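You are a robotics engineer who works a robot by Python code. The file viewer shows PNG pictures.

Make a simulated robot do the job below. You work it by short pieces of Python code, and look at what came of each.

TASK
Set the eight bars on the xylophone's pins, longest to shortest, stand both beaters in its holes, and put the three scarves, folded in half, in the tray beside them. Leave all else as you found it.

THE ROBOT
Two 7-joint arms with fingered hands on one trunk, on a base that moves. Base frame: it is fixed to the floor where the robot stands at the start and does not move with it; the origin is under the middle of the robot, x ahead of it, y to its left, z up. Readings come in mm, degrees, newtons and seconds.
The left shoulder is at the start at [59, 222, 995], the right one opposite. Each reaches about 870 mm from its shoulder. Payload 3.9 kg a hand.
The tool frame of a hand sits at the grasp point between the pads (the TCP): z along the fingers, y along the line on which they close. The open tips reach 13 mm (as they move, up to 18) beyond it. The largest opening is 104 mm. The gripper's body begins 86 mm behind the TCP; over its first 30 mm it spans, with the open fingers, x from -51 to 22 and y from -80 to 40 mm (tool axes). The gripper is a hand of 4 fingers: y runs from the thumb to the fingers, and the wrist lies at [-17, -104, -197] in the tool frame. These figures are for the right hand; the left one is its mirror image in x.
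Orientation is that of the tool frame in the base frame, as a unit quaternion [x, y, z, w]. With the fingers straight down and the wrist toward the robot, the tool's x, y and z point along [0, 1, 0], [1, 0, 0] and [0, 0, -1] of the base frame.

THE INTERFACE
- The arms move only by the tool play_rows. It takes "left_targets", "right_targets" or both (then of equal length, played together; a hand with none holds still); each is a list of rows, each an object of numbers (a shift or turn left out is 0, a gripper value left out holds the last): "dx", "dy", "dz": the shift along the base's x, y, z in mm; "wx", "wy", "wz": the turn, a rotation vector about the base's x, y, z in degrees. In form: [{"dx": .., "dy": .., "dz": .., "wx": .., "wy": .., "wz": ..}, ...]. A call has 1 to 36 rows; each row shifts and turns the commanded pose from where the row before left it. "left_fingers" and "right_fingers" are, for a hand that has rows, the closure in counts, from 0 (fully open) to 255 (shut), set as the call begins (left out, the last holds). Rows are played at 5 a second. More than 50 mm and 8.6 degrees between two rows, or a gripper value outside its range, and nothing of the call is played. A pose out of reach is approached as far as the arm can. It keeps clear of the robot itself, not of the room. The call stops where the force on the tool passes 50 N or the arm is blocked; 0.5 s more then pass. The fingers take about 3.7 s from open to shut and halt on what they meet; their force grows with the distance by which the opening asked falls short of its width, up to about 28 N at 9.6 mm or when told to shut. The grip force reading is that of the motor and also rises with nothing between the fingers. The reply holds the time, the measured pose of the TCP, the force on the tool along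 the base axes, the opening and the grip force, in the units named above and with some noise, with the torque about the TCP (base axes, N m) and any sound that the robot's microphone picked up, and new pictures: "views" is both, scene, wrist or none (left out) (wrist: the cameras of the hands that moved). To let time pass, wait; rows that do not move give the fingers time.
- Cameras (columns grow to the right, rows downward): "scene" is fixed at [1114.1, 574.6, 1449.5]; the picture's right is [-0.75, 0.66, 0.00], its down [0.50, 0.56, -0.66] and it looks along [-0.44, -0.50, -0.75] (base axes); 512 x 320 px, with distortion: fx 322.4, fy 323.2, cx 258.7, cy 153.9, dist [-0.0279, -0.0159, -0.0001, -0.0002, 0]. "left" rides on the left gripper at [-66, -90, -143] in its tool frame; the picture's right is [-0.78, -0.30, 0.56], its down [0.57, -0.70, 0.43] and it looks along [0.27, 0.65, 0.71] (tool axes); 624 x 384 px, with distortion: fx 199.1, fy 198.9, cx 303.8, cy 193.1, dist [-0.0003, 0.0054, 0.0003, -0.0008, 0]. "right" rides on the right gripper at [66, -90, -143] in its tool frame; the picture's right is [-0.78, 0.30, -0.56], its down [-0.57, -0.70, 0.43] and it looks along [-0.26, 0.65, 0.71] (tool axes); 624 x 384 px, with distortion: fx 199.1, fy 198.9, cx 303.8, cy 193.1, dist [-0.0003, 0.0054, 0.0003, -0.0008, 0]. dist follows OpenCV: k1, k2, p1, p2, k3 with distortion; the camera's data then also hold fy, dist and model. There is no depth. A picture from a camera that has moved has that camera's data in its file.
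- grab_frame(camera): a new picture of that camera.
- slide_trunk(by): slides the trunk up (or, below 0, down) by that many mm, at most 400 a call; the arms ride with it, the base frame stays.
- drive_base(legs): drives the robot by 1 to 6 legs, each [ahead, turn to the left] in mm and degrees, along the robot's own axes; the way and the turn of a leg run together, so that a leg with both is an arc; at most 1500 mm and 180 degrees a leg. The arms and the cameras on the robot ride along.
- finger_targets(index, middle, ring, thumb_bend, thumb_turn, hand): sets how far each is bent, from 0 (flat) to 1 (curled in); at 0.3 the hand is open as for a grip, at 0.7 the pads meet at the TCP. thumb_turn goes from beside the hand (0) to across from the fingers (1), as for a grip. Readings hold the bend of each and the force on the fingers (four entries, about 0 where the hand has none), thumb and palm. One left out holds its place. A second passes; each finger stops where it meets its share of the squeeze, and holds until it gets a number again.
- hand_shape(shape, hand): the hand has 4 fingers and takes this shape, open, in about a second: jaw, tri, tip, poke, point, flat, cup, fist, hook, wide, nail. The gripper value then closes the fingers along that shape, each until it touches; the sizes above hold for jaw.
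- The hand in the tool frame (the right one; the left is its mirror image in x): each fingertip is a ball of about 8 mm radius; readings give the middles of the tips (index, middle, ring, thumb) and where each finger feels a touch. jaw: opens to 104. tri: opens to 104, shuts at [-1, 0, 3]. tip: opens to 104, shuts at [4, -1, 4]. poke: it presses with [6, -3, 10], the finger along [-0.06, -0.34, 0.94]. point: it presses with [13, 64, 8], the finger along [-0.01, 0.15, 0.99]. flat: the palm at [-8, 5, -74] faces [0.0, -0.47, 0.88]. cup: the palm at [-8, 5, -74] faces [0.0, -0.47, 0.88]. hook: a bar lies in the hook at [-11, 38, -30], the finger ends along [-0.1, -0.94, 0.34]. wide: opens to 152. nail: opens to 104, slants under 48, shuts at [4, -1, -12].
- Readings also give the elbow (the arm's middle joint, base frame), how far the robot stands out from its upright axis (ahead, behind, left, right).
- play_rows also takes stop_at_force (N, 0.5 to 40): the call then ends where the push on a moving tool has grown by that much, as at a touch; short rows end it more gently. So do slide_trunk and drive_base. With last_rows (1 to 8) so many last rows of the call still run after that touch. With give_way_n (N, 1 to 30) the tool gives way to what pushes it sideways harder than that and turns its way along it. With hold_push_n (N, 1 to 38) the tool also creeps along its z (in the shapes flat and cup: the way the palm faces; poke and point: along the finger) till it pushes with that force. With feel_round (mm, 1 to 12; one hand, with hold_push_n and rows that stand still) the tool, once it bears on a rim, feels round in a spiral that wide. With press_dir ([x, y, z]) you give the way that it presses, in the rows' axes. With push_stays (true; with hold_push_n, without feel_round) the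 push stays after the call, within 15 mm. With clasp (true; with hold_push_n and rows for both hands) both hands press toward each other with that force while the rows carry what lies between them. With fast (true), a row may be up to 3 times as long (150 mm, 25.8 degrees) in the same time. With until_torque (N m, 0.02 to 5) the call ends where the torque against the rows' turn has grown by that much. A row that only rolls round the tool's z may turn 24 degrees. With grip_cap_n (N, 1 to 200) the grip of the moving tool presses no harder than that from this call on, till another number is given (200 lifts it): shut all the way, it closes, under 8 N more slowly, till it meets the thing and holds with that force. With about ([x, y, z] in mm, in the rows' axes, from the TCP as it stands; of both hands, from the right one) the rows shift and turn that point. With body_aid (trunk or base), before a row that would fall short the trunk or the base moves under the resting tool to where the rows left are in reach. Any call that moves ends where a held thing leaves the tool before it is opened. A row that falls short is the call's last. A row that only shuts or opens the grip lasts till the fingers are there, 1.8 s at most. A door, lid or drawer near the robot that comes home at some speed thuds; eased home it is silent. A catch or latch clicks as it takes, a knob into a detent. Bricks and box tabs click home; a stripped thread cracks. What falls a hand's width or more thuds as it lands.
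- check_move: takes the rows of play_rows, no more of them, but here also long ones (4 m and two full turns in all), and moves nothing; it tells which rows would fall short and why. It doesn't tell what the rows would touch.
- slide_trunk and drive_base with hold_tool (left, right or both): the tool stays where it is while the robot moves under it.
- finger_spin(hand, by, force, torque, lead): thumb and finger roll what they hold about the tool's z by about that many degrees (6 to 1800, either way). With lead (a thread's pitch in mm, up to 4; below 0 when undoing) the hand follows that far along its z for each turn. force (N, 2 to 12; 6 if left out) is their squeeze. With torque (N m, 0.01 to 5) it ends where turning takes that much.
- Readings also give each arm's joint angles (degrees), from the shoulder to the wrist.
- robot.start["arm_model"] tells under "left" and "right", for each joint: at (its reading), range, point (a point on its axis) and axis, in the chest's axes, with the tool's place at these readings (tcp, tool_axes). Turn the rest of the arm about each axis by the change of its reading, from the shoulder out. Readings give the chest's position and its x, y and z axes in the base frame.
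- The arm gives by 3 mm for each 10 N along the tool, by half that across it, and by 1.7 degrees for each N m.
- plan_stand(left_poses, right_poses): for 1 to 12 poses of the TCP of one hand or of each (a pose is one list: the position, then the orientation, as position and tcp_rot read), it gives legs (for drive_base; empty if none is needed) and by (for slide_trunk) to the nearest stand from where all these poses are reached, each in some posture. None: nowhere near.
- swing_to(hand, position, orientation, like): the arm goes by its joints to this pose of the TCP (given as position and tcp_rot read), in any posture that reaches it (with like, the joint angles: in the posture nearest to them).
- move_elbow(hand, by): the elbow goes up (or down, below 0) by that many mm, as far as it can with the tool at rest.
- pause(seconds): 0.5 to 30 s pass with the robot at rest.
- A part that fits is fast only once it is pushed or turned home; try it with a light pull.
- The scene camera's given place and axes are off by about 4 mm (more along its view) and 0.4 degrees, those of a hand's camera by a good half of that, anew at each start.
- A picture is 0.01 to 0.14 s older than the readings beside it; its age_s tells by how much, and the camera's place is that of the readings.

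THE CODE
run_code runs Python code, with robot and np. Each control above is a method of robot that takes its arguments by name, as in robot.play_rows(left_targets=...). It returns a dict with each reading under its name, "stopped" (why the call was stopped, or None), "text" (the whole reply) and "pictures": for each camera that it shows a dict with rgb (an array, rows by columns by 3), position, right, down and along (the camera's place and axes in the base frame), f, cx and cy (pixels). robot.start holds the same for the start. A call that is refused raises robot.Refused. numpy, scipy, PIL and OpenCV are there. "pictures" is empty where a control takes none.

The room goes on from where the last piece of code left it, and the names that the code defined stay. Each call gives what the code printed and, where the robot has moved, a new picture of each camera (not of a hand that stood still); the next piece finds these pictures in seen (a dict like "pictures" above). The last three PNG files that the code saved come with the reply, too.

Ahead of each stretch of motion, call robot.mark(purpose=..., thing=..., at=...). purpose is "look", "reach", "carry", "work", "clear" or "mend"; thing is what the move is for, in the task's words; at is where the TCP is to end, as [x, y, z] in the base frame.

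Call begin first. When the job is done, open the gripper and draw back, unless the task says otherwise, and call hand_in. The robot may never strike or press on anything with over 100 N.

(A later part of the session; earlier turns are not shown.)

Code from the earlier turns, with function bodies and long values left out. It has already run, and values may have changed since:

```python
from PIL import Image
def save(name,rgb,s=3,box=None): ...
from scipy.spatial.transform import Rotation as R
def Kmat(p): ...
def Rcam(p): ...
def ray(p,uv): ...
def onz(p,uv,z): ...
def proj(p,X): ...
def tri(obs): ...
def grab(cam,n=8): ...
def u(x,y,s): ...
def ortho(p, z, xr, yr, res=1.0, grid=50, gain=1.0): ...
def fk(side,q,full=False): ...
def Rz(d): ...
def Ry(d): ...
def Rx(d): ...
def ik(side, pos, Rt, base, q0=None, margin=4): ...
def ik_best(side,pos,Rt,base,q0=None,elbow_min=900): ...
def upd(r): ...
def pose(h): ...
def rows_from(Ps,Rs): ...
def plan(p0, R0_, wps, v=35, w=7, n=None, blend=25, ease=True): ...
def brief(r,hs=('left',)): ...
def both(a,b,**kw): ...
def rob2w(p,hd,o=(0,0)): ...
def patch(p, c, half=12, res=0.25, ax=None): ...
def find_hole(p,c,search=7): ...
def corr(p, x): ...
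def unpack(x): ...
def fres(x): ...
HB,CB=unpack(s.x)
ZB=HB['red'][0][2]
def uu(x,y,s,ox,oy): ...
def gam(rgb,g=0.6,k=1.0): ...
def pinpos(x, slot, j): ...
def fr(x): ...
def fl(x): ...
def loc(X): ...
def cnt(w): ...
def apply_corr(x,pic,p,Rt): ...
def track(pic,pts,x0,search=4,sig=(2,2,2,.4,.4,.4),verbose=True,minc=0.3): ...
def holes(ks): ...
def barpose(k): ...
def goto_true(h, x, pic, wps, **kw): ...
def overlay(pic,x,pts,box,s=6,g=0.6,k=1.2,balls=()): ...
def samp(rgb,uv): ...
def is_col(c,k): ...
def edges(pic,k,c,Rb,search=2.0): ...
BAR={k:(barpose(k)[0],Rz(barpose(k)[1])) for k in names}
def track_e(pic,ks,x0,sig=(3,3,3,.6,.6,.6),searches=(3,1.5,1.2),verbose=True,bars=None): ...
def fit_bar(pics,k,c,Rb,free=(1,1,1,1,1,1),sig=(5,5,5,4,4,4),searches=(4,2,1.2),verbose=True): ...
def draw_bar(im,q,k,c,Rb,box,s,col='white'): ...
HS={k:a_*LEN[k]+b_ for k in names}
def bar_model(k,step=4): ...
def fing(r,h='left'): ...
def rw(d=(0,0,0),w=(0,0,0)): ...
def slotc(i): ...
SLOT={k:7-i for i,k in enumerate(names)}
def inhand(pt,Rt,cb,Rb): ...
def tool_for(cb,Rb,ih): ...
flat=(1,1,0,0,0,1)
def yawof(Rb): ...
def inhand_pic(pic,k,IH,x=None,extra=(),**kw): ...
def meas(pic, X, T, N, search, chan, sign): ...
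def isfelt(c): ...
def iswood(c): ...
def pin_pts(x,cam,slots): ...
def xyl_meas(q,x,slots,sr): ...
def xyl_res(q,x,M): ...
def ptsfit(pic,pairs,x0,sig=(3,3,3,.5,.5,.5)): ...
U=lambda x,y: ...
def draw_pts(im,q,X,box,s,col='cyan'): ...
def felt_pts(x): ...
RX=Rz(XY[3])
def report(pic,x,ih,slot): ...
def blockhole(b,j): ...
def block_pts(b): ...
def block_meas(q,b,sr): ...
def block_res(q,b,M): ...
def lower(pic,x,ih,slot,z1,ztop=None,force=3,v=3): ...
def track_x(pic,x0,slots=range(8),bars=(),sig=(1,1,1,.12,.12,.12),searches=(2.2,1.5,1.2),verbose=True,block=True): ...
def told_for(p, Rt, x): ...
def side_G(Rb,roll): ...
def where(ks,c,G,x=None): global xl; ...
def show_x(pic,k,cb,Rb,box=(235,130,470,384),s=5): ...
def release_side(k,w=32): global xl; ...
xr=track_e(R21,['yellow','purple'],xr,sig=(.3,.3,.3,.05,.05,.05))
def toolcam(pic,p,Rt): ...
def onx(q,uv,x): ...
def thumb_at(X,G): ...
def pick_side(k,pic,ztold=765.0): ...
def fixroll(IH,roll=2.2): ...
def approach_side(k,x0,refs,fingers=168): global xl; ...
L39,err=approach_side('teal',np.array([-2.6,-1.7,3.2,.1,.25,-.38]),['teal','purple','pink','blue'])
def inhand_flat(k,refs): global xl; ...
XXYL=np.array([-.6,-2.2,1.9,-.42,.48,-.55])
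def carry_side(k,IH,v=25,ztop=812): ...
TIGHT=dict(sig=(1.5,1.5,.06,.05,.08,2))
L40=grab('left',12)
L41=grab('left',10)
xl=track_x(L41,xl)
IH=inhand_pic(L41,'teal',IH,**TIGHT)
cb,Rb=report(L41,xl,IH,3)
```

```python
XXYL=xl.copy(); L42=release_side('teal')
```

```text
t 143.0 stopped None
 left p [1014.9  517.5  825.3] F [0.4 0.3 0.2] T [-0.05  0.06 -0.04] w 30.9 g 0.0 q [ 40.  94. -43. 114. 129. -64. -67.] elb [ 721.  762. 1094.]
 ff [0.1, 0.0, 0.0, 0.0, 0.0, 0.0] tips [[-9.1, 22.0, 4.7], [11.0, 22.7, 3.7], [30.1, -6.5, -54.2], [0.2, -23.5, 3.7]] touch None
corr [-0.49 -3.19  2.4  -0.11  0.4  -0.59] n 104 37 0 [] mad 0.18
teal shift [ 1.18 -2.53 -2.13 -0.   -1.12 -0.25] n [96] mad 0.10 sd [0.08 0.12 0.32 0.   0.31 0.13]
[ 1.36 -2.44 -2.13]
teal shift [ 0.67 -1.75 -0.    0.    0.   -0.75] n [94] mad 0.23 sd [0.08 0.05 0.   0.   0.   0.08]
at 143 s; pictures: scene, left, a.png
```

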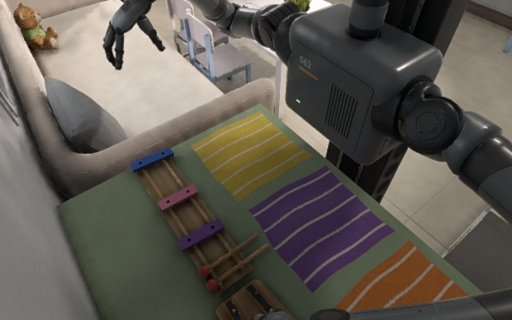

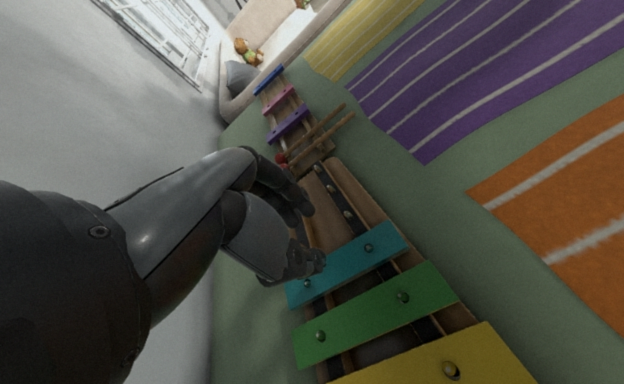

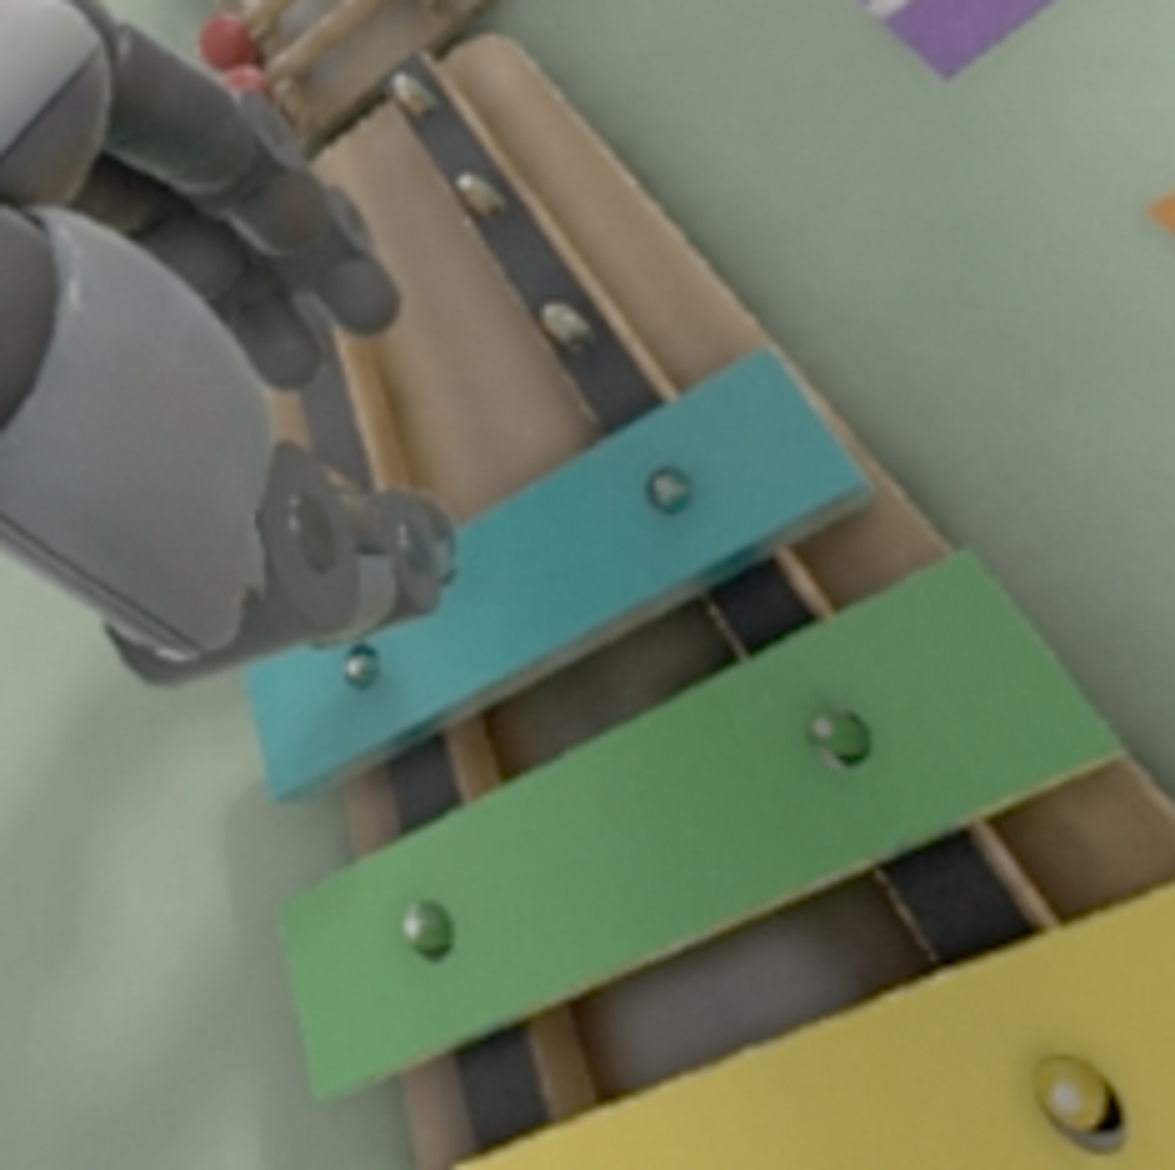

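```python
L43,err=approach_side('blue',np.array([-4.0,-2.4,3.2,.5,.2,-.33]),['blue','pink'])
def pick_side(k,pic,ztold=765.0,dy=0.5,refs=()):
    c,Rb=BAR[k]; G=side_G(Rb,1.5); pt,Rt=apply_corr(xl,pic,*pose('left'))
    tgt=c+G@[0,dy,0]; tgt[2]=pt[2]+ztold-pose('left')[0][2]
    rows=plan(pt,Rt,[(tgt+[0,0,14],G),(tgt,G)],v=7,blend=3)
    r=upd(robot.play_rows(left_targets=rows,stop_at_force=4)); brief(r); fing(r)
    if r['stopped']: return None
    r=upd(robot.play_rows(left_targets=[rw(),rw(),rw()],left_fingers=255,grip_cap_n=6)); brief(r); fing(r)
    return inhand_flat(k,refs)
if err<3: IH=pick_side('blue',L43,dy=-0.7)
```

```text
t 146.8 stopped None
 left p [957.9 -59.5 788.5] F [ 0.4 -0.1  1. ] T [ 0.06  0.01 -0.04] w 34.8 g 0.0 q [ 78.   4. -72.  75.  82. -51. -13.] elb [ 893.  386. 1000.]
 ff [0.0, 0.1, 0.0, 0.0, 0.0, 0.0] tips [[-9.0, 24.5, 4.0], [11.1, 25.3, 4.0], [30.1, -6.5, -54.2], [-0.2, -27.5, 3.1]] touch None
corr [-4.97  0.84  3.6  -0.06  0.36 -0.25] n 59 mad 0.10
[ -0.83  -1.4  -23.7 ] [-0.42  0.04 -0.04]
t 148.4 stopped None
 left p [958.3 -61.6 765.5] F [ 0.2 -0.7  0.9] T [ 0.13  0.   -0.05] w 34.8 g 0.1 q [ 76.   2. -73.  72.  81. -50. -14.] elb [889. 382. 990.]
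 ff [0.0, 0.0, 0.0, 0.1, 0.0, 0.0] tips [[-9.0, 24.5, 4.0], [11.1, 25.3, 4.0], [30.1, -6.5, -54.2], [-0.2, -27.5, 3.1]] touch None
t 149.9 stopped None
 left p [958.3 -61.6 765.8] F [ 0.1 -0.8  1.2] T [ 0.13 -0.01 -0.04] w 22.5 g 5.9 q [ 76.   2. -73.  72.  81. -50. -14.] elb [889. 382. 990.]
 ff [2.7, 3.3, 0.0, 0.1, 5.9, 0.0] tips [[-7.7, 18.8, 3.8], [10.6, 18.5, 4.2], [29.6, -7.4, -61.3], [0.5, -21.8, 3.5]] touch [[-9.1, 13.2, 4.2], [11.4, 13.7, 4.0], None, [0.1, -15.7, 2.8]]
blue shift [ 0.22 -0.48 -0.    0.   -0.    0.65] n [55, 57] mad 0.21 sd [0.06 0.1  0.   0.   0.   0.16]
blue shift [ 0.23 -0.38 -0.    0.   -0.    0.75] n [55] mad 0.11 sd [0.06 0.11 0.   0.   0.   0.17]
 in hand [0.39 0.41 0.97] [ 2.78 -0.27 -0.8 ]
 in hand [0.39 0.31 0.97] [ 2.78 -0.27 -0.9 ]
at 150 s; pictures: scene, left
```

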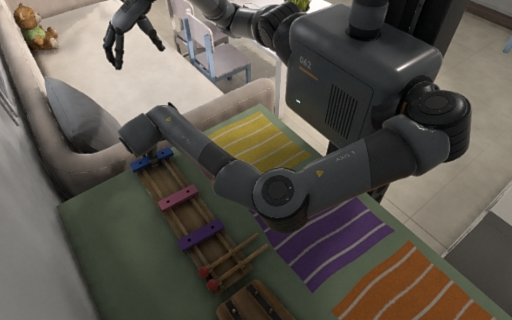

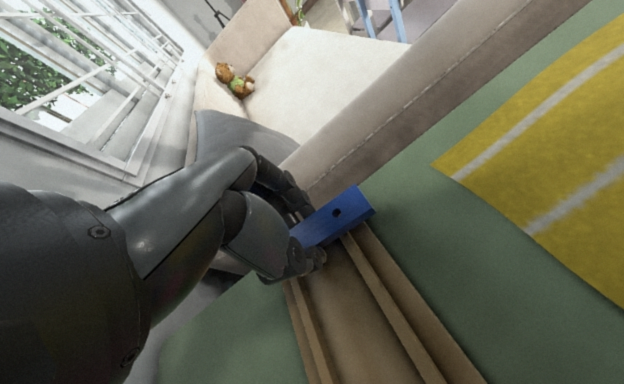

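```python
IH=fixroll((np.array([0.3,-0.1,0.2]),IH[1]),2.2)
r=carry_side('blue',IH)
L44=grab('left',12); xl=track_x(L44,XXYL); IH=inhand_pic(L44,'blue',IH,**TIGHT); inhand_pic(L44,'blue',IH); cb,Rb=report(L44,xl,IH,2); show_x(L44,'blue',cb,Rb)
```

```text
t 152.0 stopped stopped in row 8 (left hand): the held thing left the tool; the commanded pose is now the measured one
 left p [967.2  42.  797.4] F [ 0.4 -0.5  0.2] T [ 0.06  0.04 -0.04] w 4.9 g 0.0 q [ 72.  24. -70.  98.  80. -53.  -9.] elb [910. 491. 995.]
 ff [0.0, 0.0, 0.1, 0.1, 0.0, 0.0] tips [[-9.1, 10.3, 4.0], [11.6, 8.1, 3.5], [30.2, -6.7, -53.6], [0.8, -13.1, 2.8]] touch None
corr [-0.85 -3.47  1.96 -0.19  0.37 -0.53] n 0 0 0 [] mad 0.00
 in hand [-1.37 -3.68  0.09] [ 2.18 -0.23 -3.61]
 in hand [-1.4  -3.69  0.11] [ 2.19 -0.13 -3.74]
 hole-pin (along, across, above tip centre): near [ -13.32 -456.53   -2.59] far [ -13.33 -456.8    -3.18]  tilt [ 0.36  0.52 -0.24] top z 799.2
at 152 s; pictures: scene, left, a.png
```

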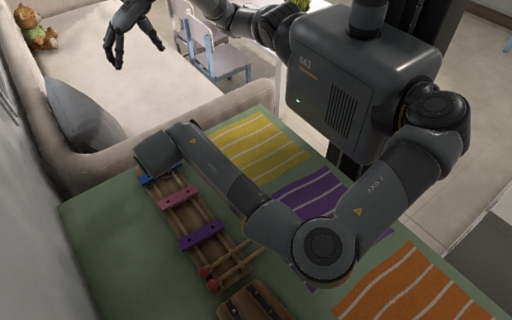

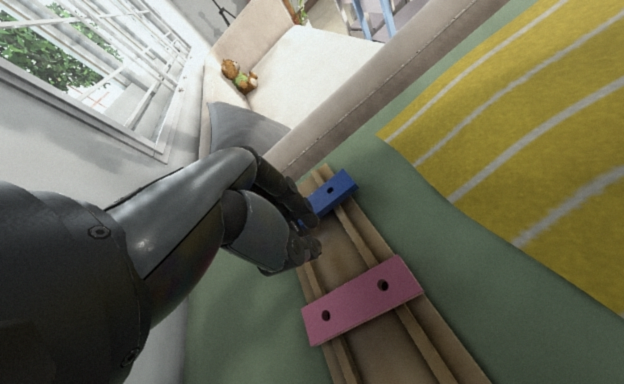

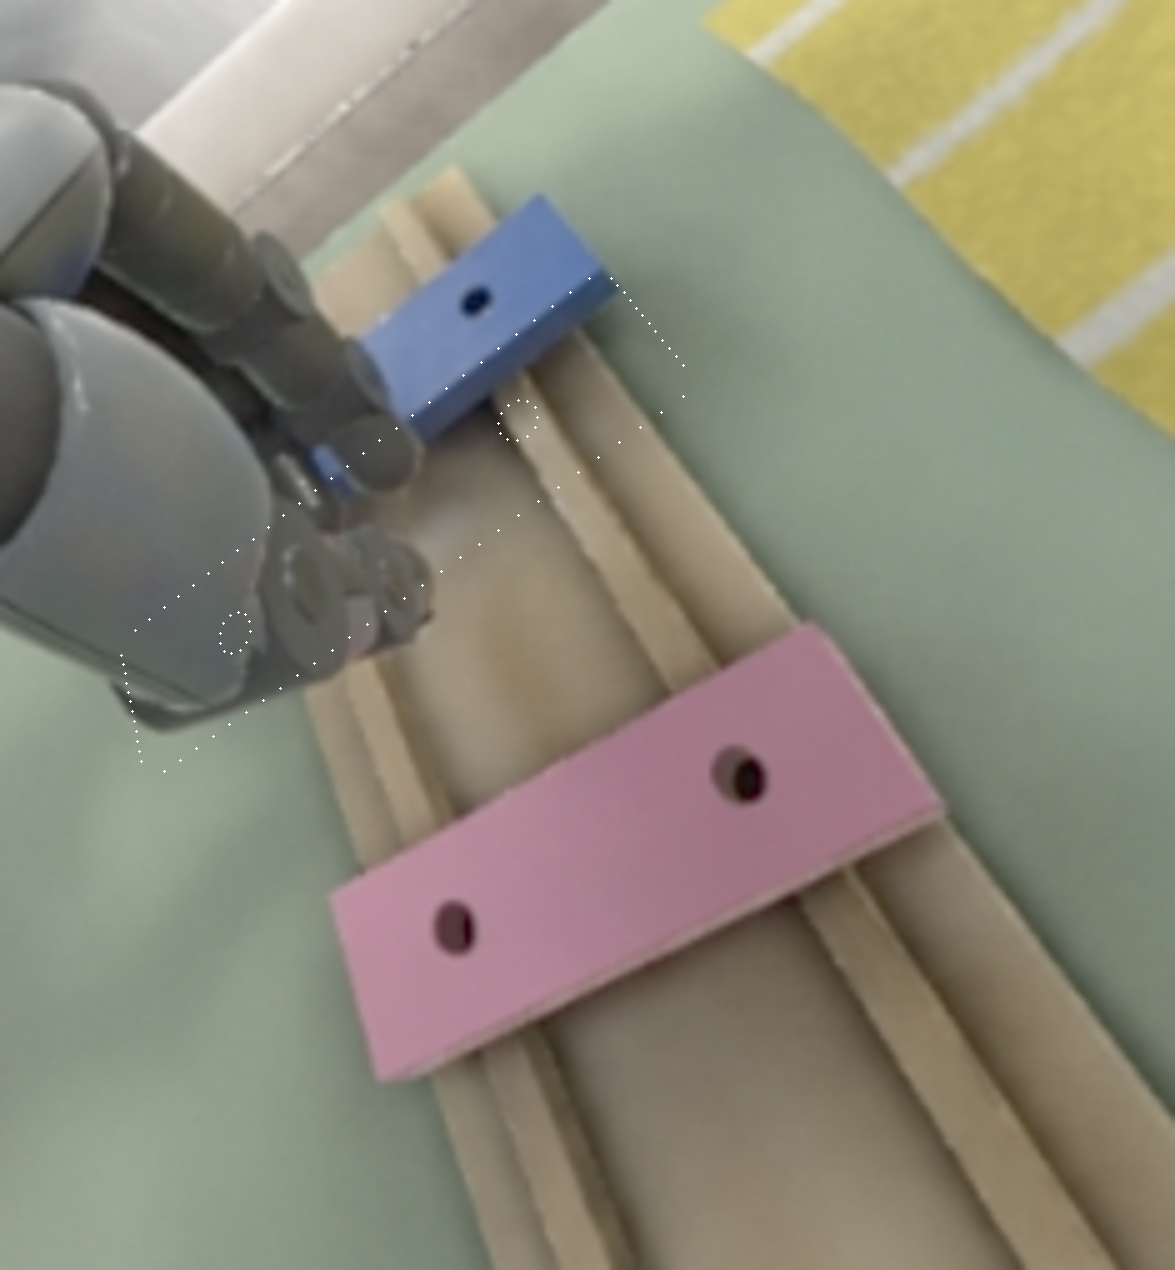

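```python
XR3=np.array([-3.8,-2.0,3.2,.4,.25,-.35]); R44=grab('right'); S44=grab('scene'); qR=corr(R44,xr); qS=corr(S44,CB['S0'])
xl=track_e(L44,['pink'],XR3,sig=(1,1,.5,.08,.08,.08))
h=onz(corr(L44,xl),uu(476,300,5,235,130),ZB); print(h)
BAR['blue']=fit_bar([qR,qS,corr(L44,xl)],'blue',h+Rz(-8)@[HS['blue'],0,0],Rz(-8),free=flat,searches=(6,3,1.5,1.2)); print(BAR['blue'][0],yawof(BAR['blue'][1]))
box=(60,100,260,260); im=overlay(R44,xr,[],box,6); draw_bar(im,qR,'blue',*BAR['blue'],box,6); im.save('a.png')
```

```text
corr [-2.5  -3.35  1.46  0.38  0.25 -0.42] n 83 mad 0.16
[924.76  -5.94 768.31]
blue shift [ 0.33  2.04 -0.    0.    0.    3.9 ] n [96, 37, 52] mad 0.25 sd [0.12 0.07 0.   0.   0.   0.11]
[957.67  -8.48 768.31] -4.104996010267478
at 152 s; pictures: a.png
```

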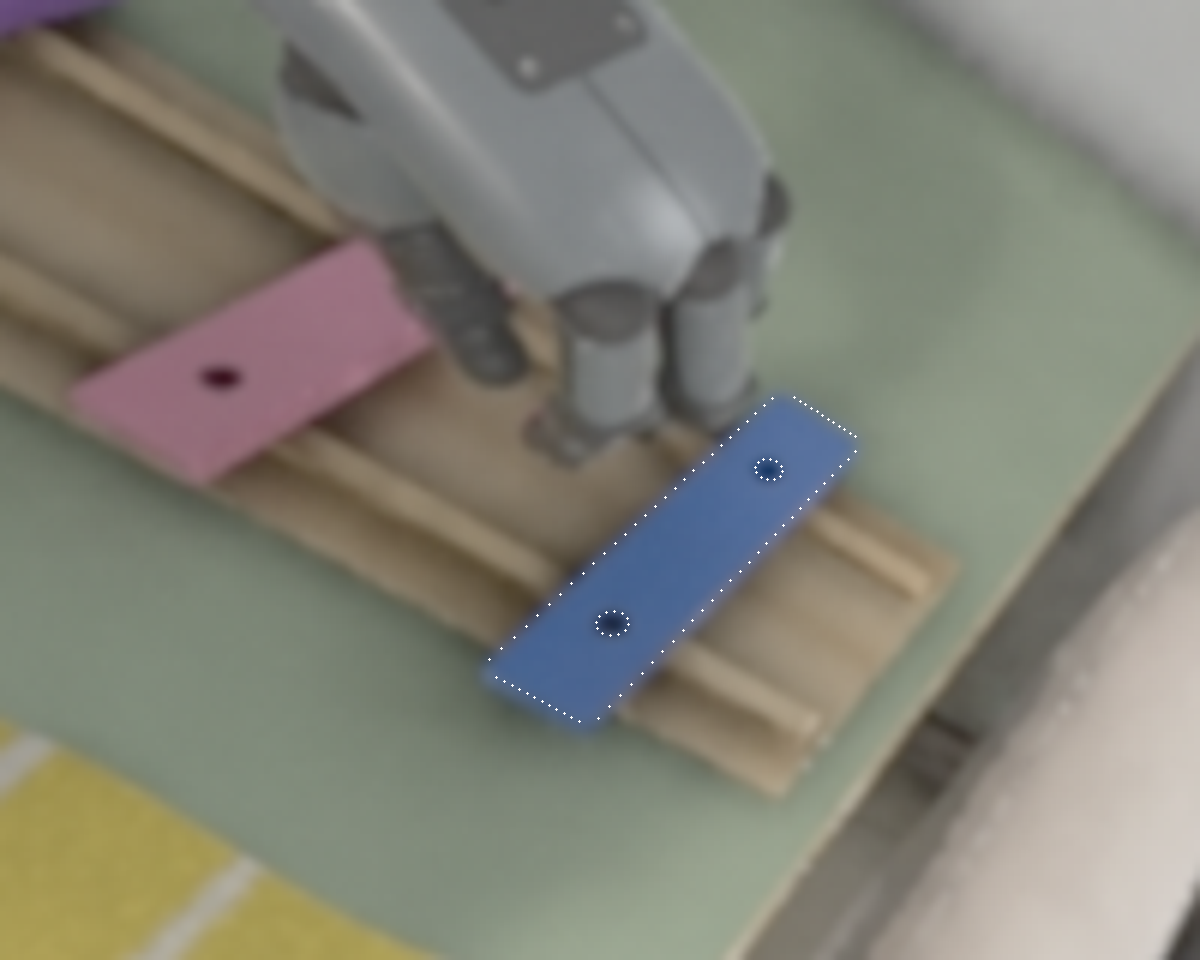

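```python
k='blue'; c,Rb=BAR[k]; G=side_G(Rb,1.5)
robot.mark(purpose='mend',thing='blue bar',at=[float(c[0]),float(c[1]),766.])
pg,Rg=told_for(c+[0,0,20],G,XR3)
r=upd(robot.play_rows(left_targets=plan(*pose('left'),[(pg+[0,0,3],Rg),(pg,Rg)],v=14,blend=3),left_fingers=160)); brief(r); fing(r)
L45=grab('left'); xl=track_e(L45,['blue','pink'],XR3,sig=(1,1,.5,.06,.06,.06)); pt,Rt=apply_corr(xl,L45,*pose('left')); print(G.T@(pt-c))
def pick_side(k,pic,ztold=763.3,dy=0.5,refs=(),cap=4):
    c,Rb=BAR[k]; G=side_G(Rb,1.5); pt,Rt=apply_corr(xl,pic,*pose('left'))
    tgt=c+G@[0,dy,0]; tgt[2]=pt[2]+ztold-pose('left')[0][2]
    rows=plan(pt,Rt,[(tgt+[0,0,15],G),(tgt,G)],v=7,blend=3)
    r=upd(robot.play_rows(left_targets=rows,stop_at_force=4)); brief(r); fing(r)
    if r['stopped']: return None
    r=upd(robot.play_rows(left_targets=[rw(),rw(),rw()],left_fingers=255,grip_cap_n=cap)); brief(r); fing(r)
    return inhand_flat(k,refs)
IH=pick_side('blue',L45)
```

```text
t 153.7 stopped None
 left p [962.1  -6.7 786.1] F [0.2 0.  0.4] T [ 0.02  0.01 -0.02] w 36.5 g 0.0 q [ 73.  15. -73.  90.  75. -51.  -3.] elb [906. 447. 990.]
 ff [0.1, 0.1, 0.0, 0.0, 0.1, 0.0] tips [[-10.1, 27.3, 4.2], [11.0, 27.1, 4.2], [30.2, -6.7, -53.6], [0.2, -27.5, 2.3]] touch None
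corr [-3.93 -2.34  3.14  0.38  0.23 -0.29] n 94 mad 0.19
[ -0.57   0.5  -20.03]
t 155.3 stopped None
 left p [962.9  -7.7 763.6] F [ 0.7 -0.4  0.4] T [ 0.06  0.07 -0.07] w 36.5 g 0.1 q [ 72.  14. -74.  87.  74. -50.  -4.] elb [902. 443. 979.]
 ff [0.1, 0.0, 0.0, 0.0, 0.0, 0.0] tips [[-10.1, 27.3, 4.2], [11.0, 27.1, 4.2], [30.2, -6.7, -53.6], [0.2, -27.5, 2.3]] touch None
t 156.8 stopped None
 left p [962.8  -7.7 763.7] F [ 0.6 -0.2  0.6] T [ 0.06  0.06 -0.05] w 23.9 g 4.4 q [ 72.  14. -74.  87.  74. -50.  -4.] elb [902. 443. 979.]
 ff [2.9, 1.7, 0.0, 0.0, 4.9, 0.0] tips [[-9.1, 19.3, 3.7], [12.1, 19.7, 4.2], [30.0, -7.1, -59.4], [0.1, -22.0, 3.4]] touch [[-8.3, 13.4, 4.3], [11.1, 14.6, 2.9], None, [0.8, -15.1, 2.7]]
blue shift [ 0.02 -0.83  0.    0.    0.   -0.39] n [55, 47] mad 0.33 sd [0.06 0.17 0.   0.   0.   0.27]
blue shift [-0.04 -1.37 -0.    0.   -0.   -0.88] n [56] mad 0.20 sd [0.06 0.15 0.   0.   0.   0.23]
 in hand [-0.13 -0.02 -2.36] [1.48 0.42 0.31]
 in hand [-0.15  0.52 -2.34] [1.48 0.41 0.8 ]
at 157 s; pictures: scene, left
```

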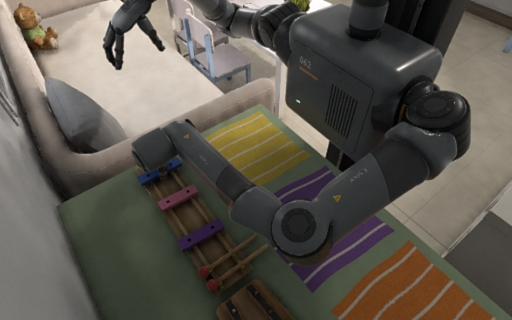

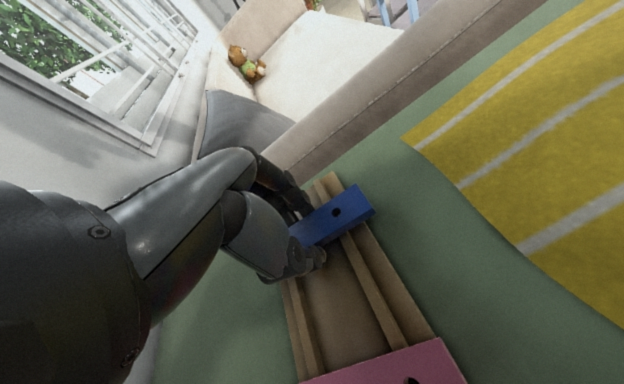

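```python
def plan(p0,R0_,wps,v=35,w=7,n=None,blend=25,ease=True,ke=2):
    Ps=[np.array(p0,float)];Rs=[R0_]
    for p,Rr in wps:
        Ps.append(np.array(p,float)); Rs.append(Rs[-1] if Rr is None else Rr)
    ss=[0]
    for i in range(1,len(Ps)):
        ang=np.degrees(R.from_matrix(Rs[i]@Rs[i-1].T).magnitude())
        ss.append(ss[-1]+max(np.linalg.norm(Ps[i]-Ps[i-1])/v,ang/w,1e-6))
    ss=np.array(ss); L=ss[-1]
    def at(s):
        s=min(max(s,0),L); i=min(np.searchsorted(ss,s,side='right')-1,len(ss)-2); a=(s-ss[i])/(ss[i+1]-ss[i])
        return Ps[i]+a*(Ps[i+1]-Ps[i]), R.from_rotvec(a*R.from_matrix(Rs[i+1]@Rs[i].T).as_rotvec()).as_matrix()@Rs[i]
    N=n or max(1,int(np.ceil(L+(ke if ease and L>1 else 0))))
    wt=np.ones(N)
    if ease and N>=3:
        k=min(ke,(N-1)//2)
        for j in range(k): wt[j]=wt[N-1-j]=(j+1)/(k+1)
    S=np.r_[0,np.cumsum(wt)]/wt.sum()*L
    oP=[];oR=[]
    for s in S:
        b=min(blend/v,s,L-s); p=np.mean([at(s+x)[0] for x in np.linspace(-b,b,9)],0)
        oP.append(p);oR.append(at(s)[1])
    return rows_from(oP,oR)
def carry_side(k,IH,v=20,ztop=813):
    slot=SLOT[k]; tg=slotc(slot); tg[2]=ztop
    pH,RH_=told_for(*tool_for(tg,RX,IH),XXYL)
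    p0,R0_=pose('left')
    robot.mark(purpose='carry',thing='%s bar'%k,at=[float(tg[0]),float(tg[1]),792.])
    m=pH.copy(); m[1]=min(365,pH[1]-40); m[0]=p0[0]+(pH[0]-p0[0])*(m[1]-p0[1])/(pH[1]-p0[1]); m[2]=pH[2]+5
    rows=plan(p0,R0_,[(p0+[0,0,16],R0_),(p0+[2,30,27],R0_),(m,RH_),(pH+[0,-15,4],RH_),(pH,RH_)],v=v,blend=12,ke=6)
    r=upd(robot.play_rows(left_targets=rows)); print(len(rows)); brief(r); fing(r); return r
IH=fixroll((np.array([-.1,0.2,-2.1]),IH[1]),1.7)
r=carry_side('blue',IH)
if not r['stopped']:
    L46=grab('left',12); xl=track_x(L46,XXYL); IH=inhand_pic(L46,'blue',IH,**TIGHT); inhand_pic(L46,'blue',IH); cb,Rb=report(L46,xl,IH,2); show_x(L46,'blue',cb,Rb)
```

```text
33
t 163.7 stopped None
 left p [1013.7  501.   808.6] F [ 0.5 -0.3  0.2] T [ 0.07  0.03 -0.05] w 23.6 g 3.7 q [ 42.  92. -47. 115. 127. -61. -65.] elb [ 729.  760. 1088.]
 ff [3.0, 1.6, 0.0, 0.0, 4.6, 0.1] tips [[-9.1, 19.3, 3.7], [12.1, 19.7, 4.2], [30.6, -5.3, -61.0], [0.1, -22.0, 3.4]] touch [[-8.1, 12.5, 3.7], [10.3, 14.4, 3.2], None, [-0.1, -15.4, 3.1]]
corr [-0.85 -3.58  2.33 -0.05  0.37 -0.57] n 60 25 0 [] mad 0.23
 in hand [-0.3   0.53 -2.07] [1.73 0.44 0.83]
 in hand [-0.24  0.76 -1.88] [2.79 1.63 0.45]
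 hole-pin (along, across, above tip centre): near [-0.06  0.33 10.53] far [-0.07  0.46 10.8 ]  tilt [ 0.28 -0.24  0.12] top z 812.7
at 164 s; pictures: scene, left, a.png
```

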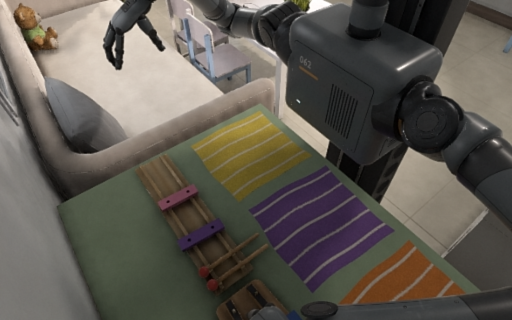

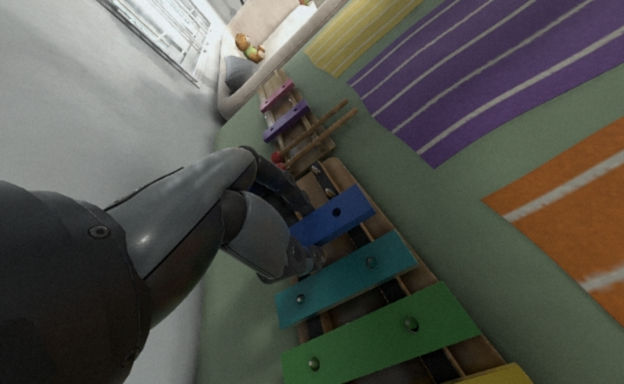

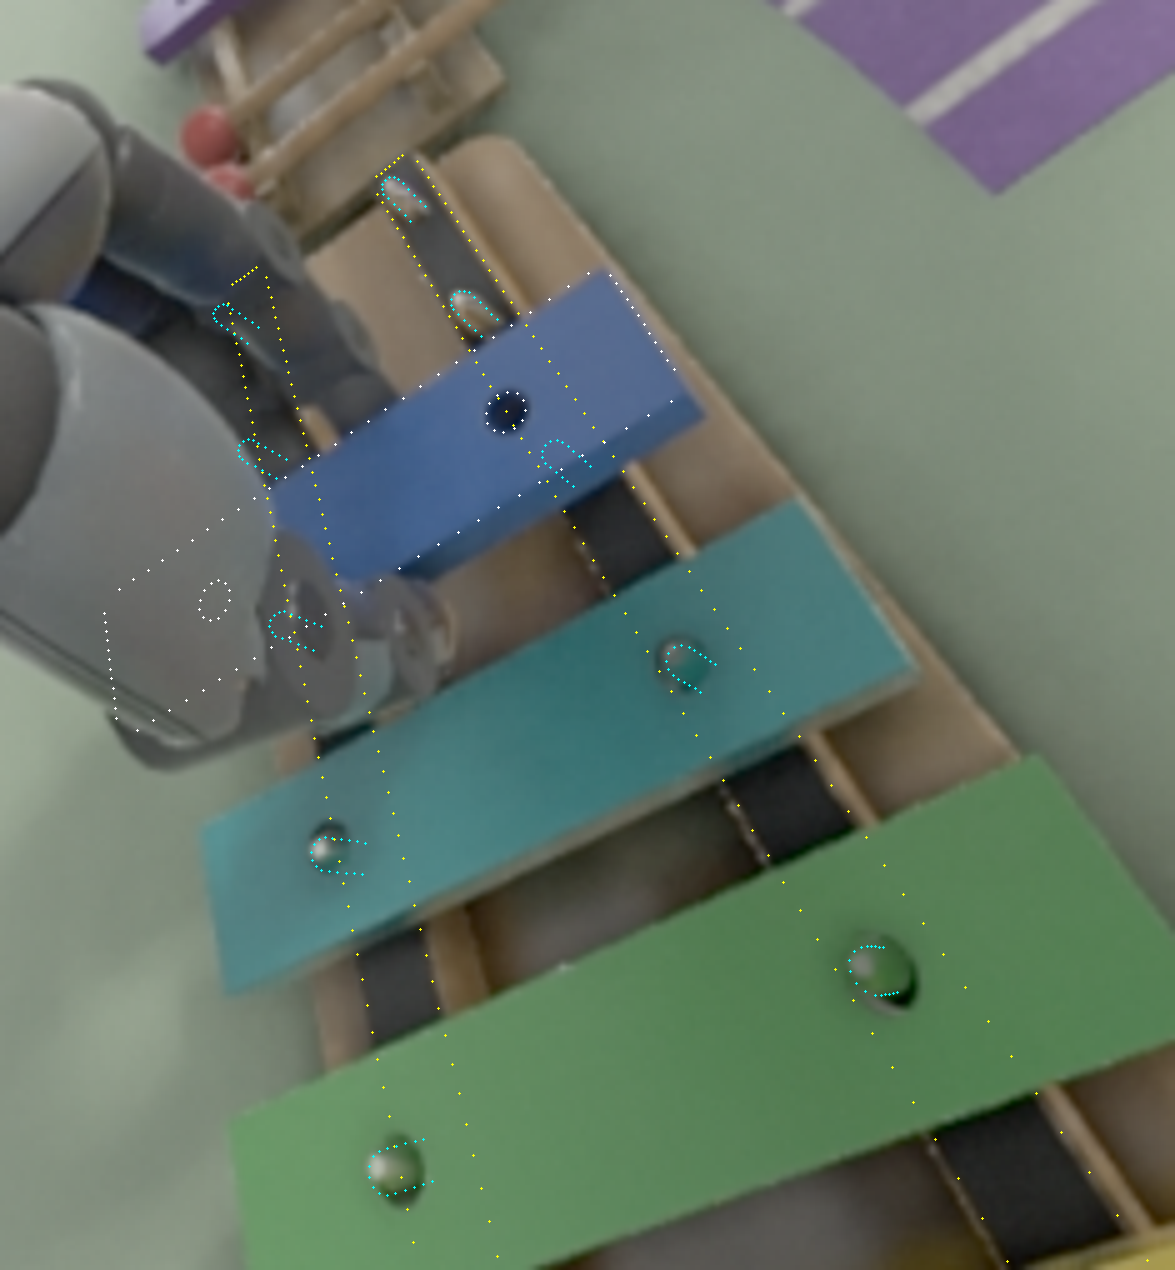

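```python
xl=xl+[0,0.4,0,0,0,0]
r=lower(L46,xl,IH,2,797.3,ztop=808)
L47=grab('left',10); xl=track_x(L47,xl); IH=inhand_pic(L47,'blue',IH,**TIGHT); cb,Rb=report(L47,xl,IH,2); overlay(L47,xl,[],(235,150,470,360),5).save('a.png')
```

```text
t 165.5 stopped None
 left p [1013.9  500.1  793.2] F [ 0.1 -0.7  1.1] T [ 0.05  0.02 -0.03] w 24.3 g 3.4 q [ 41.  90. -48. 114. 126. -60. -66.] elb [ 732.  759. 1079.]
 ff [3.5, 1.9, 0.0, 0.0, 6.4, 0.1] tips [[-9.1, 19.3, 3.7], [11.2, 20.5, 3.9], [30.6, -5.3, -61.0], [-0.3, -21.4, 3.1]] touch [[-9.7, 14.0, 3.9], [10.5, 14.1, 3.8], None, [-0.7, -17.4, 4.5]]
corr [-0.96 -3.75  2.42  0.03  0.4  -0.55] n 56 22 0 [] mad 0.15
 in hand [-0.01  1.07 -2.03] [ 1.75  0.47 -0.72]
 hole-pin (along, across, above tip centre): near [ 0.28 -1.98 -4.76] far [ 0.24 -0.05 -4.91]  tilt [-0.07  0.13  1.68] top z 797.2
at 166 s; pictures: scene, left, a.png
```

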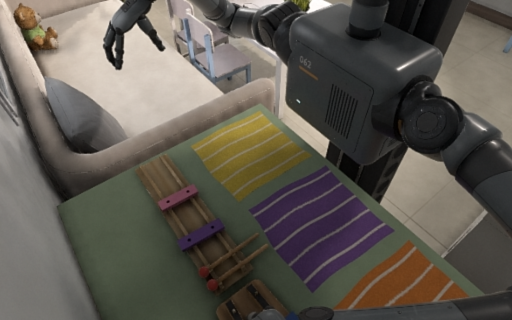

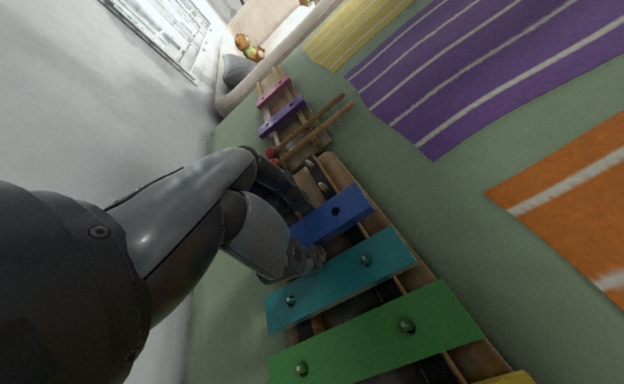

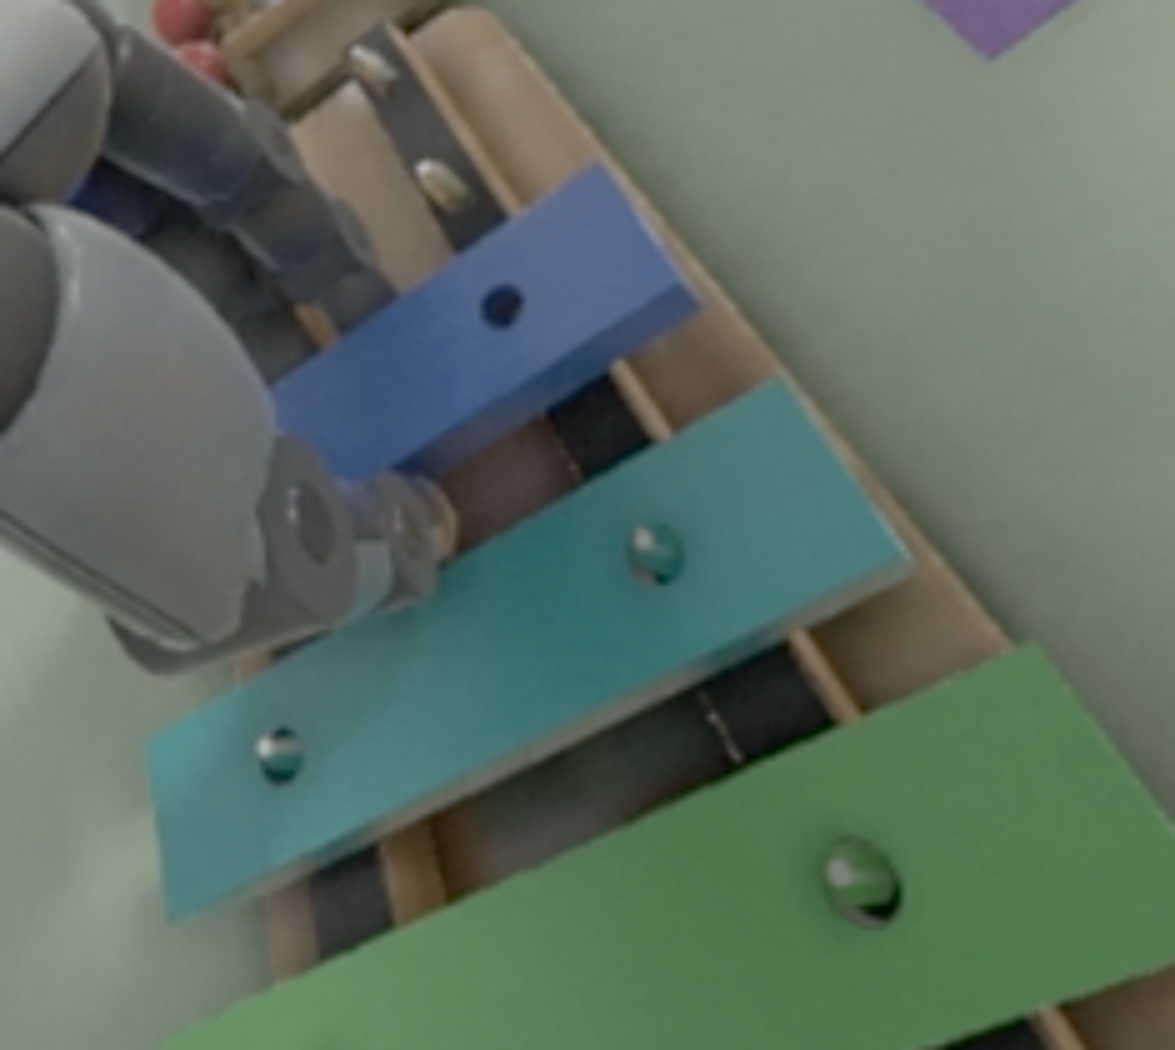

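```python
ih=inhand_pic(L47,'blue',IH); report(L47,xl,ih,2)
p=grab('left',30); S47=grab('scene')
a=overlay(p,xl,[],(315,190,355,230),16,g=.5,k=2.0); b=overlay(S47,CB['S0'],[],(215,275,315,320),10,g=.6,k=1.5)
im=Image.new('RGB',(1640,640)); im.paste(a,(0,0)); im.paste(b,(640,0)); im.save('a.png')
```

```text
in hand [-0.24  1.43 -1.92] [ 4.15 -1.57  1.18]
 hole-pin (along, across, above tip centre): near [-0.31 -0.83 -3.67] far [-0.36 -1.08 -6.16]  tilt [ 2.3   2.16 -0.26] top z 797.1
at 166 s; pictures: a.png
```

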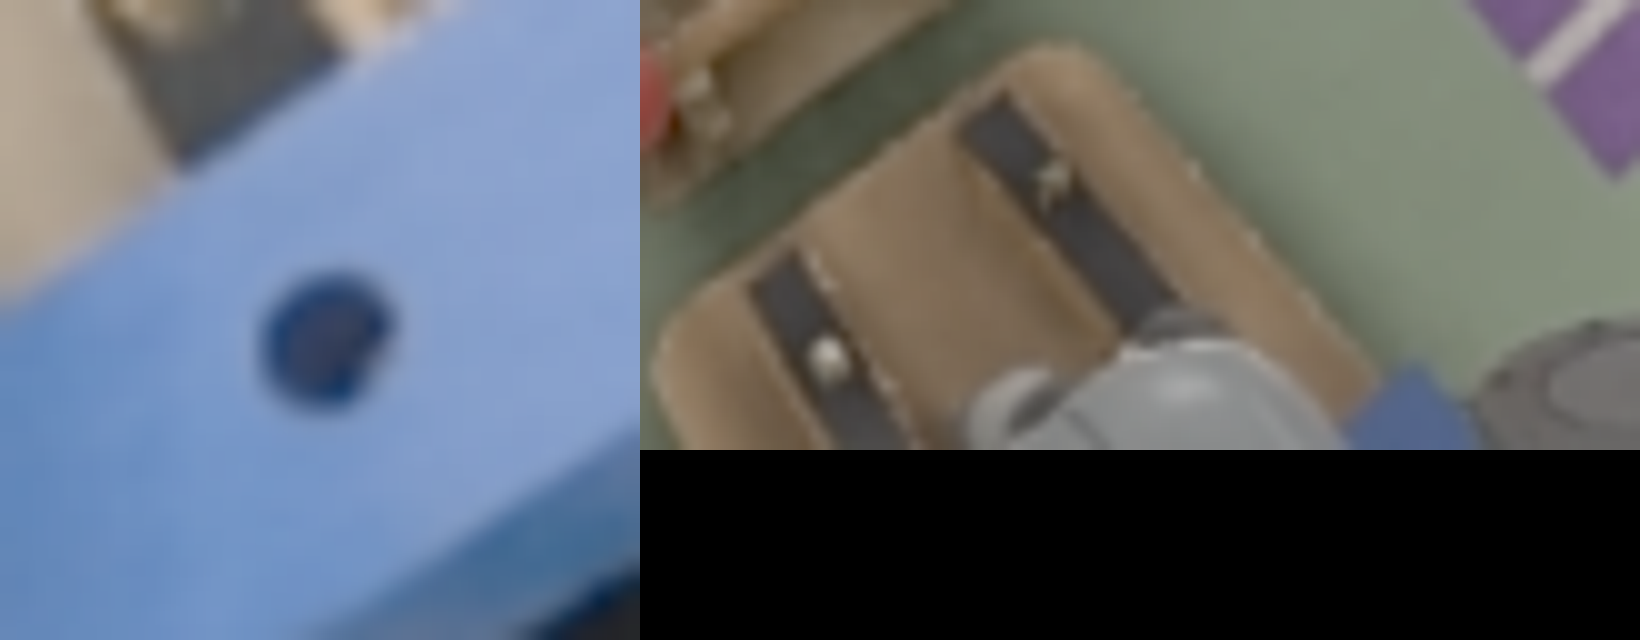

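```python
XXYL=xl+[0,.3,0,0,0,0]; L48=release_side('blue',w=33)
```

```text
t 167.3 stopped None
 left p [1011.6  474.3  824.8] F [ 0.6 -0.4  0.5] T [ 0.07  0.05 -0.07] w 32.7 g 0.0 q [ 44.  90. -46. 117. 125. -61. -59.] elb [ 736.  757. 1086.]
 ff [0.1, 0.0, 0.0, 0.1, 0.1, 0.1] tips [[-8.6, 23.9, 4.3], [10.9, 24.3, 3.8], [29.5, -7.7, -54.1], [-0.2, -25.0, 2.7]] touch None
corr [-0.15 -2.79  2.65 -0.12  0.49 -0.64] n 79 30 0 [] mad 0.19
blue shift [-0.46 -2.68 -1.9   0.   -0.98  0.1 ] n [87] mad 0.10 sd [0.07 0.13 0.34 0.   0.32 0.15]
[-0.26 -2.71 -1.9 ]
blue shift [-0.69 -1.99 -0.    0.    0.   -0.32] n [89] mad 0.24 sd [0.12 0.05 0.   0.   0.   0.09]
at 167 s; pictures: scene, left, a.png
```

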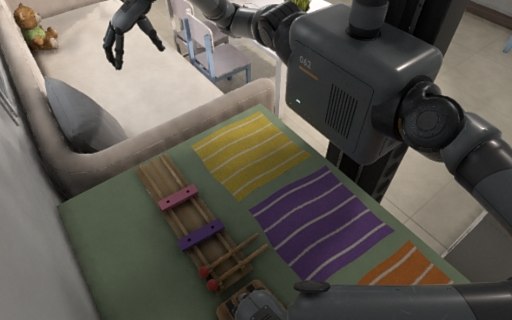

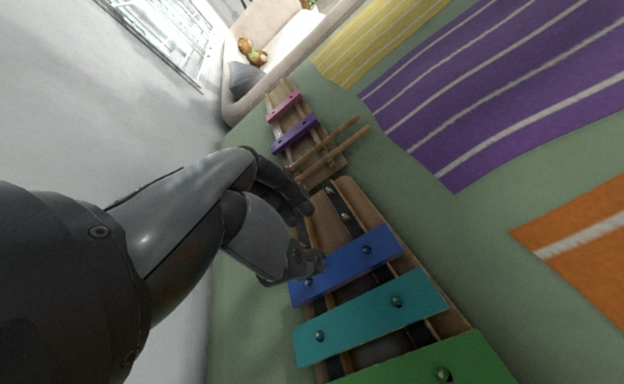

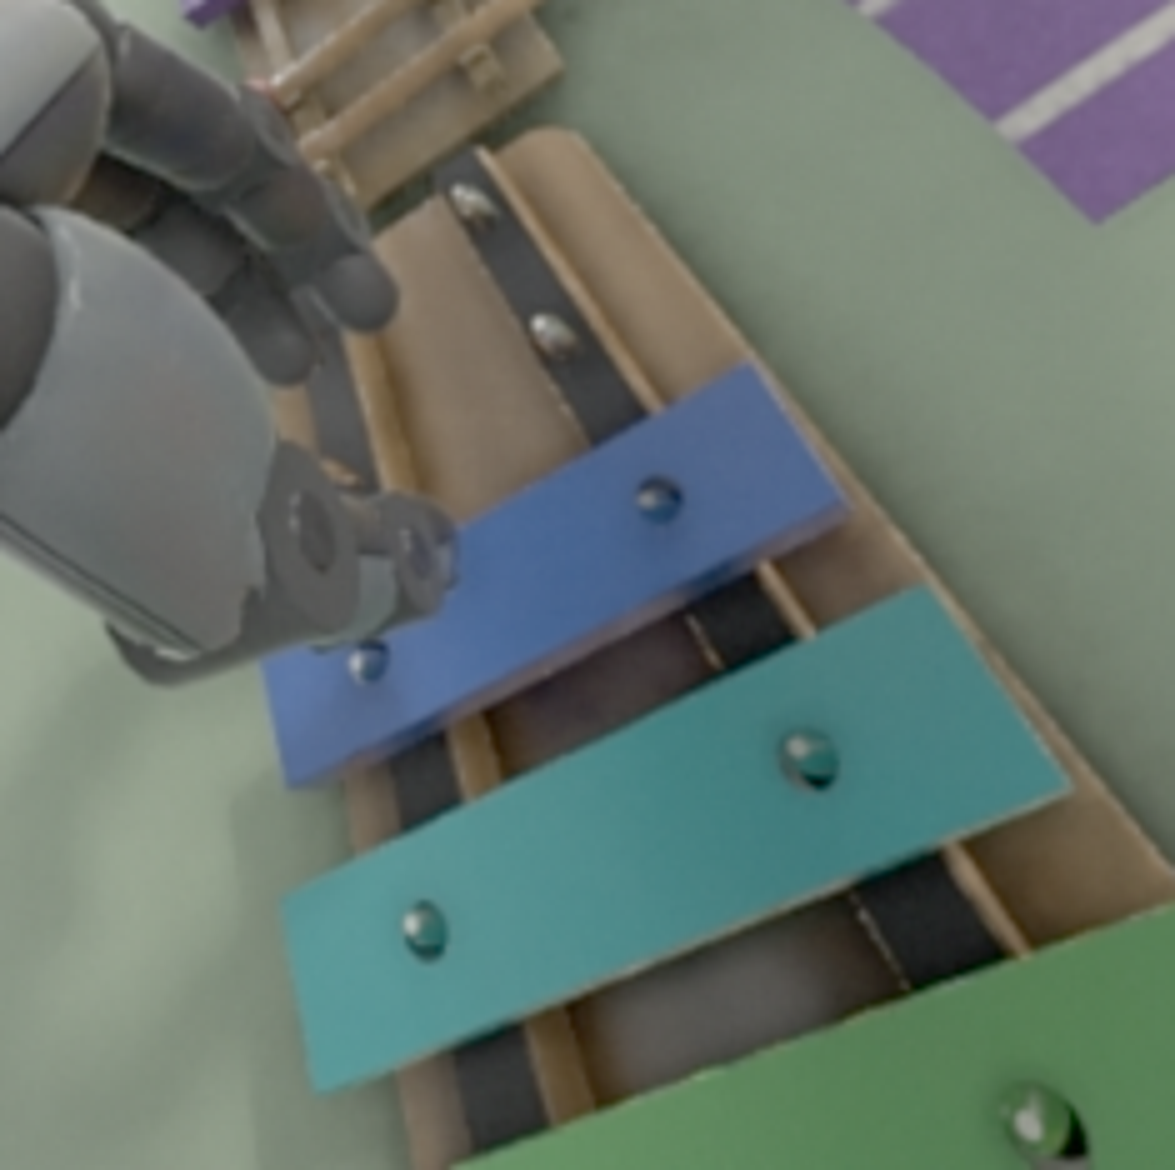

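```python
L49,err=approach_side('purple',np.array([-1.9,-2.0,2.6,0,.3,-.5]),['purple','pink'],fingers=162)
if err<3: IH=pick_side('purple',L49,ztold=763.8,refs=['pink'])
```

```text
t 169.7 stopped None
 left p [984.4 223.5 787.8] F [ 0.3 -0.3  0.5] T [ 0.07  0.02 -0.04] w 37.6 g 0.0 q [ 60.  54. -64. 119.  90. -54. -23.] elb [ 863.  648. 1005.]
 ff [0.0, 0.0, 0.0, 0.0, 0.0, 0.1] tips [[-8.3, 27.0, 4.1], [10.4, 26.6, 3.8], [29.5, -7.7, -54.1], [-0.3, -27.3, 2.9]] touch None
corr [-1.84 -2.01  2.68  0.02  0.17 -0.49] n 99 mad 0.25
[  0.07   0.49 -21.97] [ 0.09 -0.51  0.29]
t 171.3 stopped None
 left p [985.1 223.  763.6] F [0.6 0.  0.3] T [ 0.    0.06 -0.05] w 37.6 g 0.0 q [ 58.  53. -66. 116.  89. -52. -26.] elb [862. 644. 994.]
 ff [0.0, 0.0, 0.0, 0.1, 0.0, 0.0] tips [[-8.3, 27.0, 4.1], [10.4, 26.6, 3.8], [29.5, -7.7, -54.1], [-0.3, -27.3, 2.9]] touch None
t 172.8 stopped None
 left p [985.2 223.1 763.7] F [ 0.6 -0.1  0.4] T [ 0.04  0.07 -0.06] w 27.0 g 3.9 q [ 58.  53. -66. 116.  89. -52. -26.] elb [862. 644. 994.]
 ff [1.5, 1.4, 0.1, 0.1, 3.0, 0.0] tips [[-9.3, 21.3, 3.8], [10.3, 22.5, 4.1], [29.7, -6.7, -59.5], [0.2, -20.7, 3.4]] touch [[-9.5, 14.8, 3.2], [11.0, 15.0, 2.7], None, [0.8, -14.5, 3.2]]
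corr [-1.8  -2.05  2.68 -0.01  0.17 -0.5 ] n 48 mad 0.12
purple shift [ 0.42 -1.77 -0.    0.   -0.    0.17] n [44, 15] mad 0.35 sd [0.13 0.13 0.   0.   0.   0.21]
purple shift [ 0.87 -1.96 -0.    0.   -0.    0.05] n [55] mad 0.24 sd [0.07 0.13 0.   0.   0.   0.21]
 in hand [-0.27  1.45 -2.02] [ 1.53  0.18 -0.36]
 in hand [ 0.19  1.56 -2.02] [ 1.53  0.17 -0.24]
at 173 s; pictures: scene, left
```

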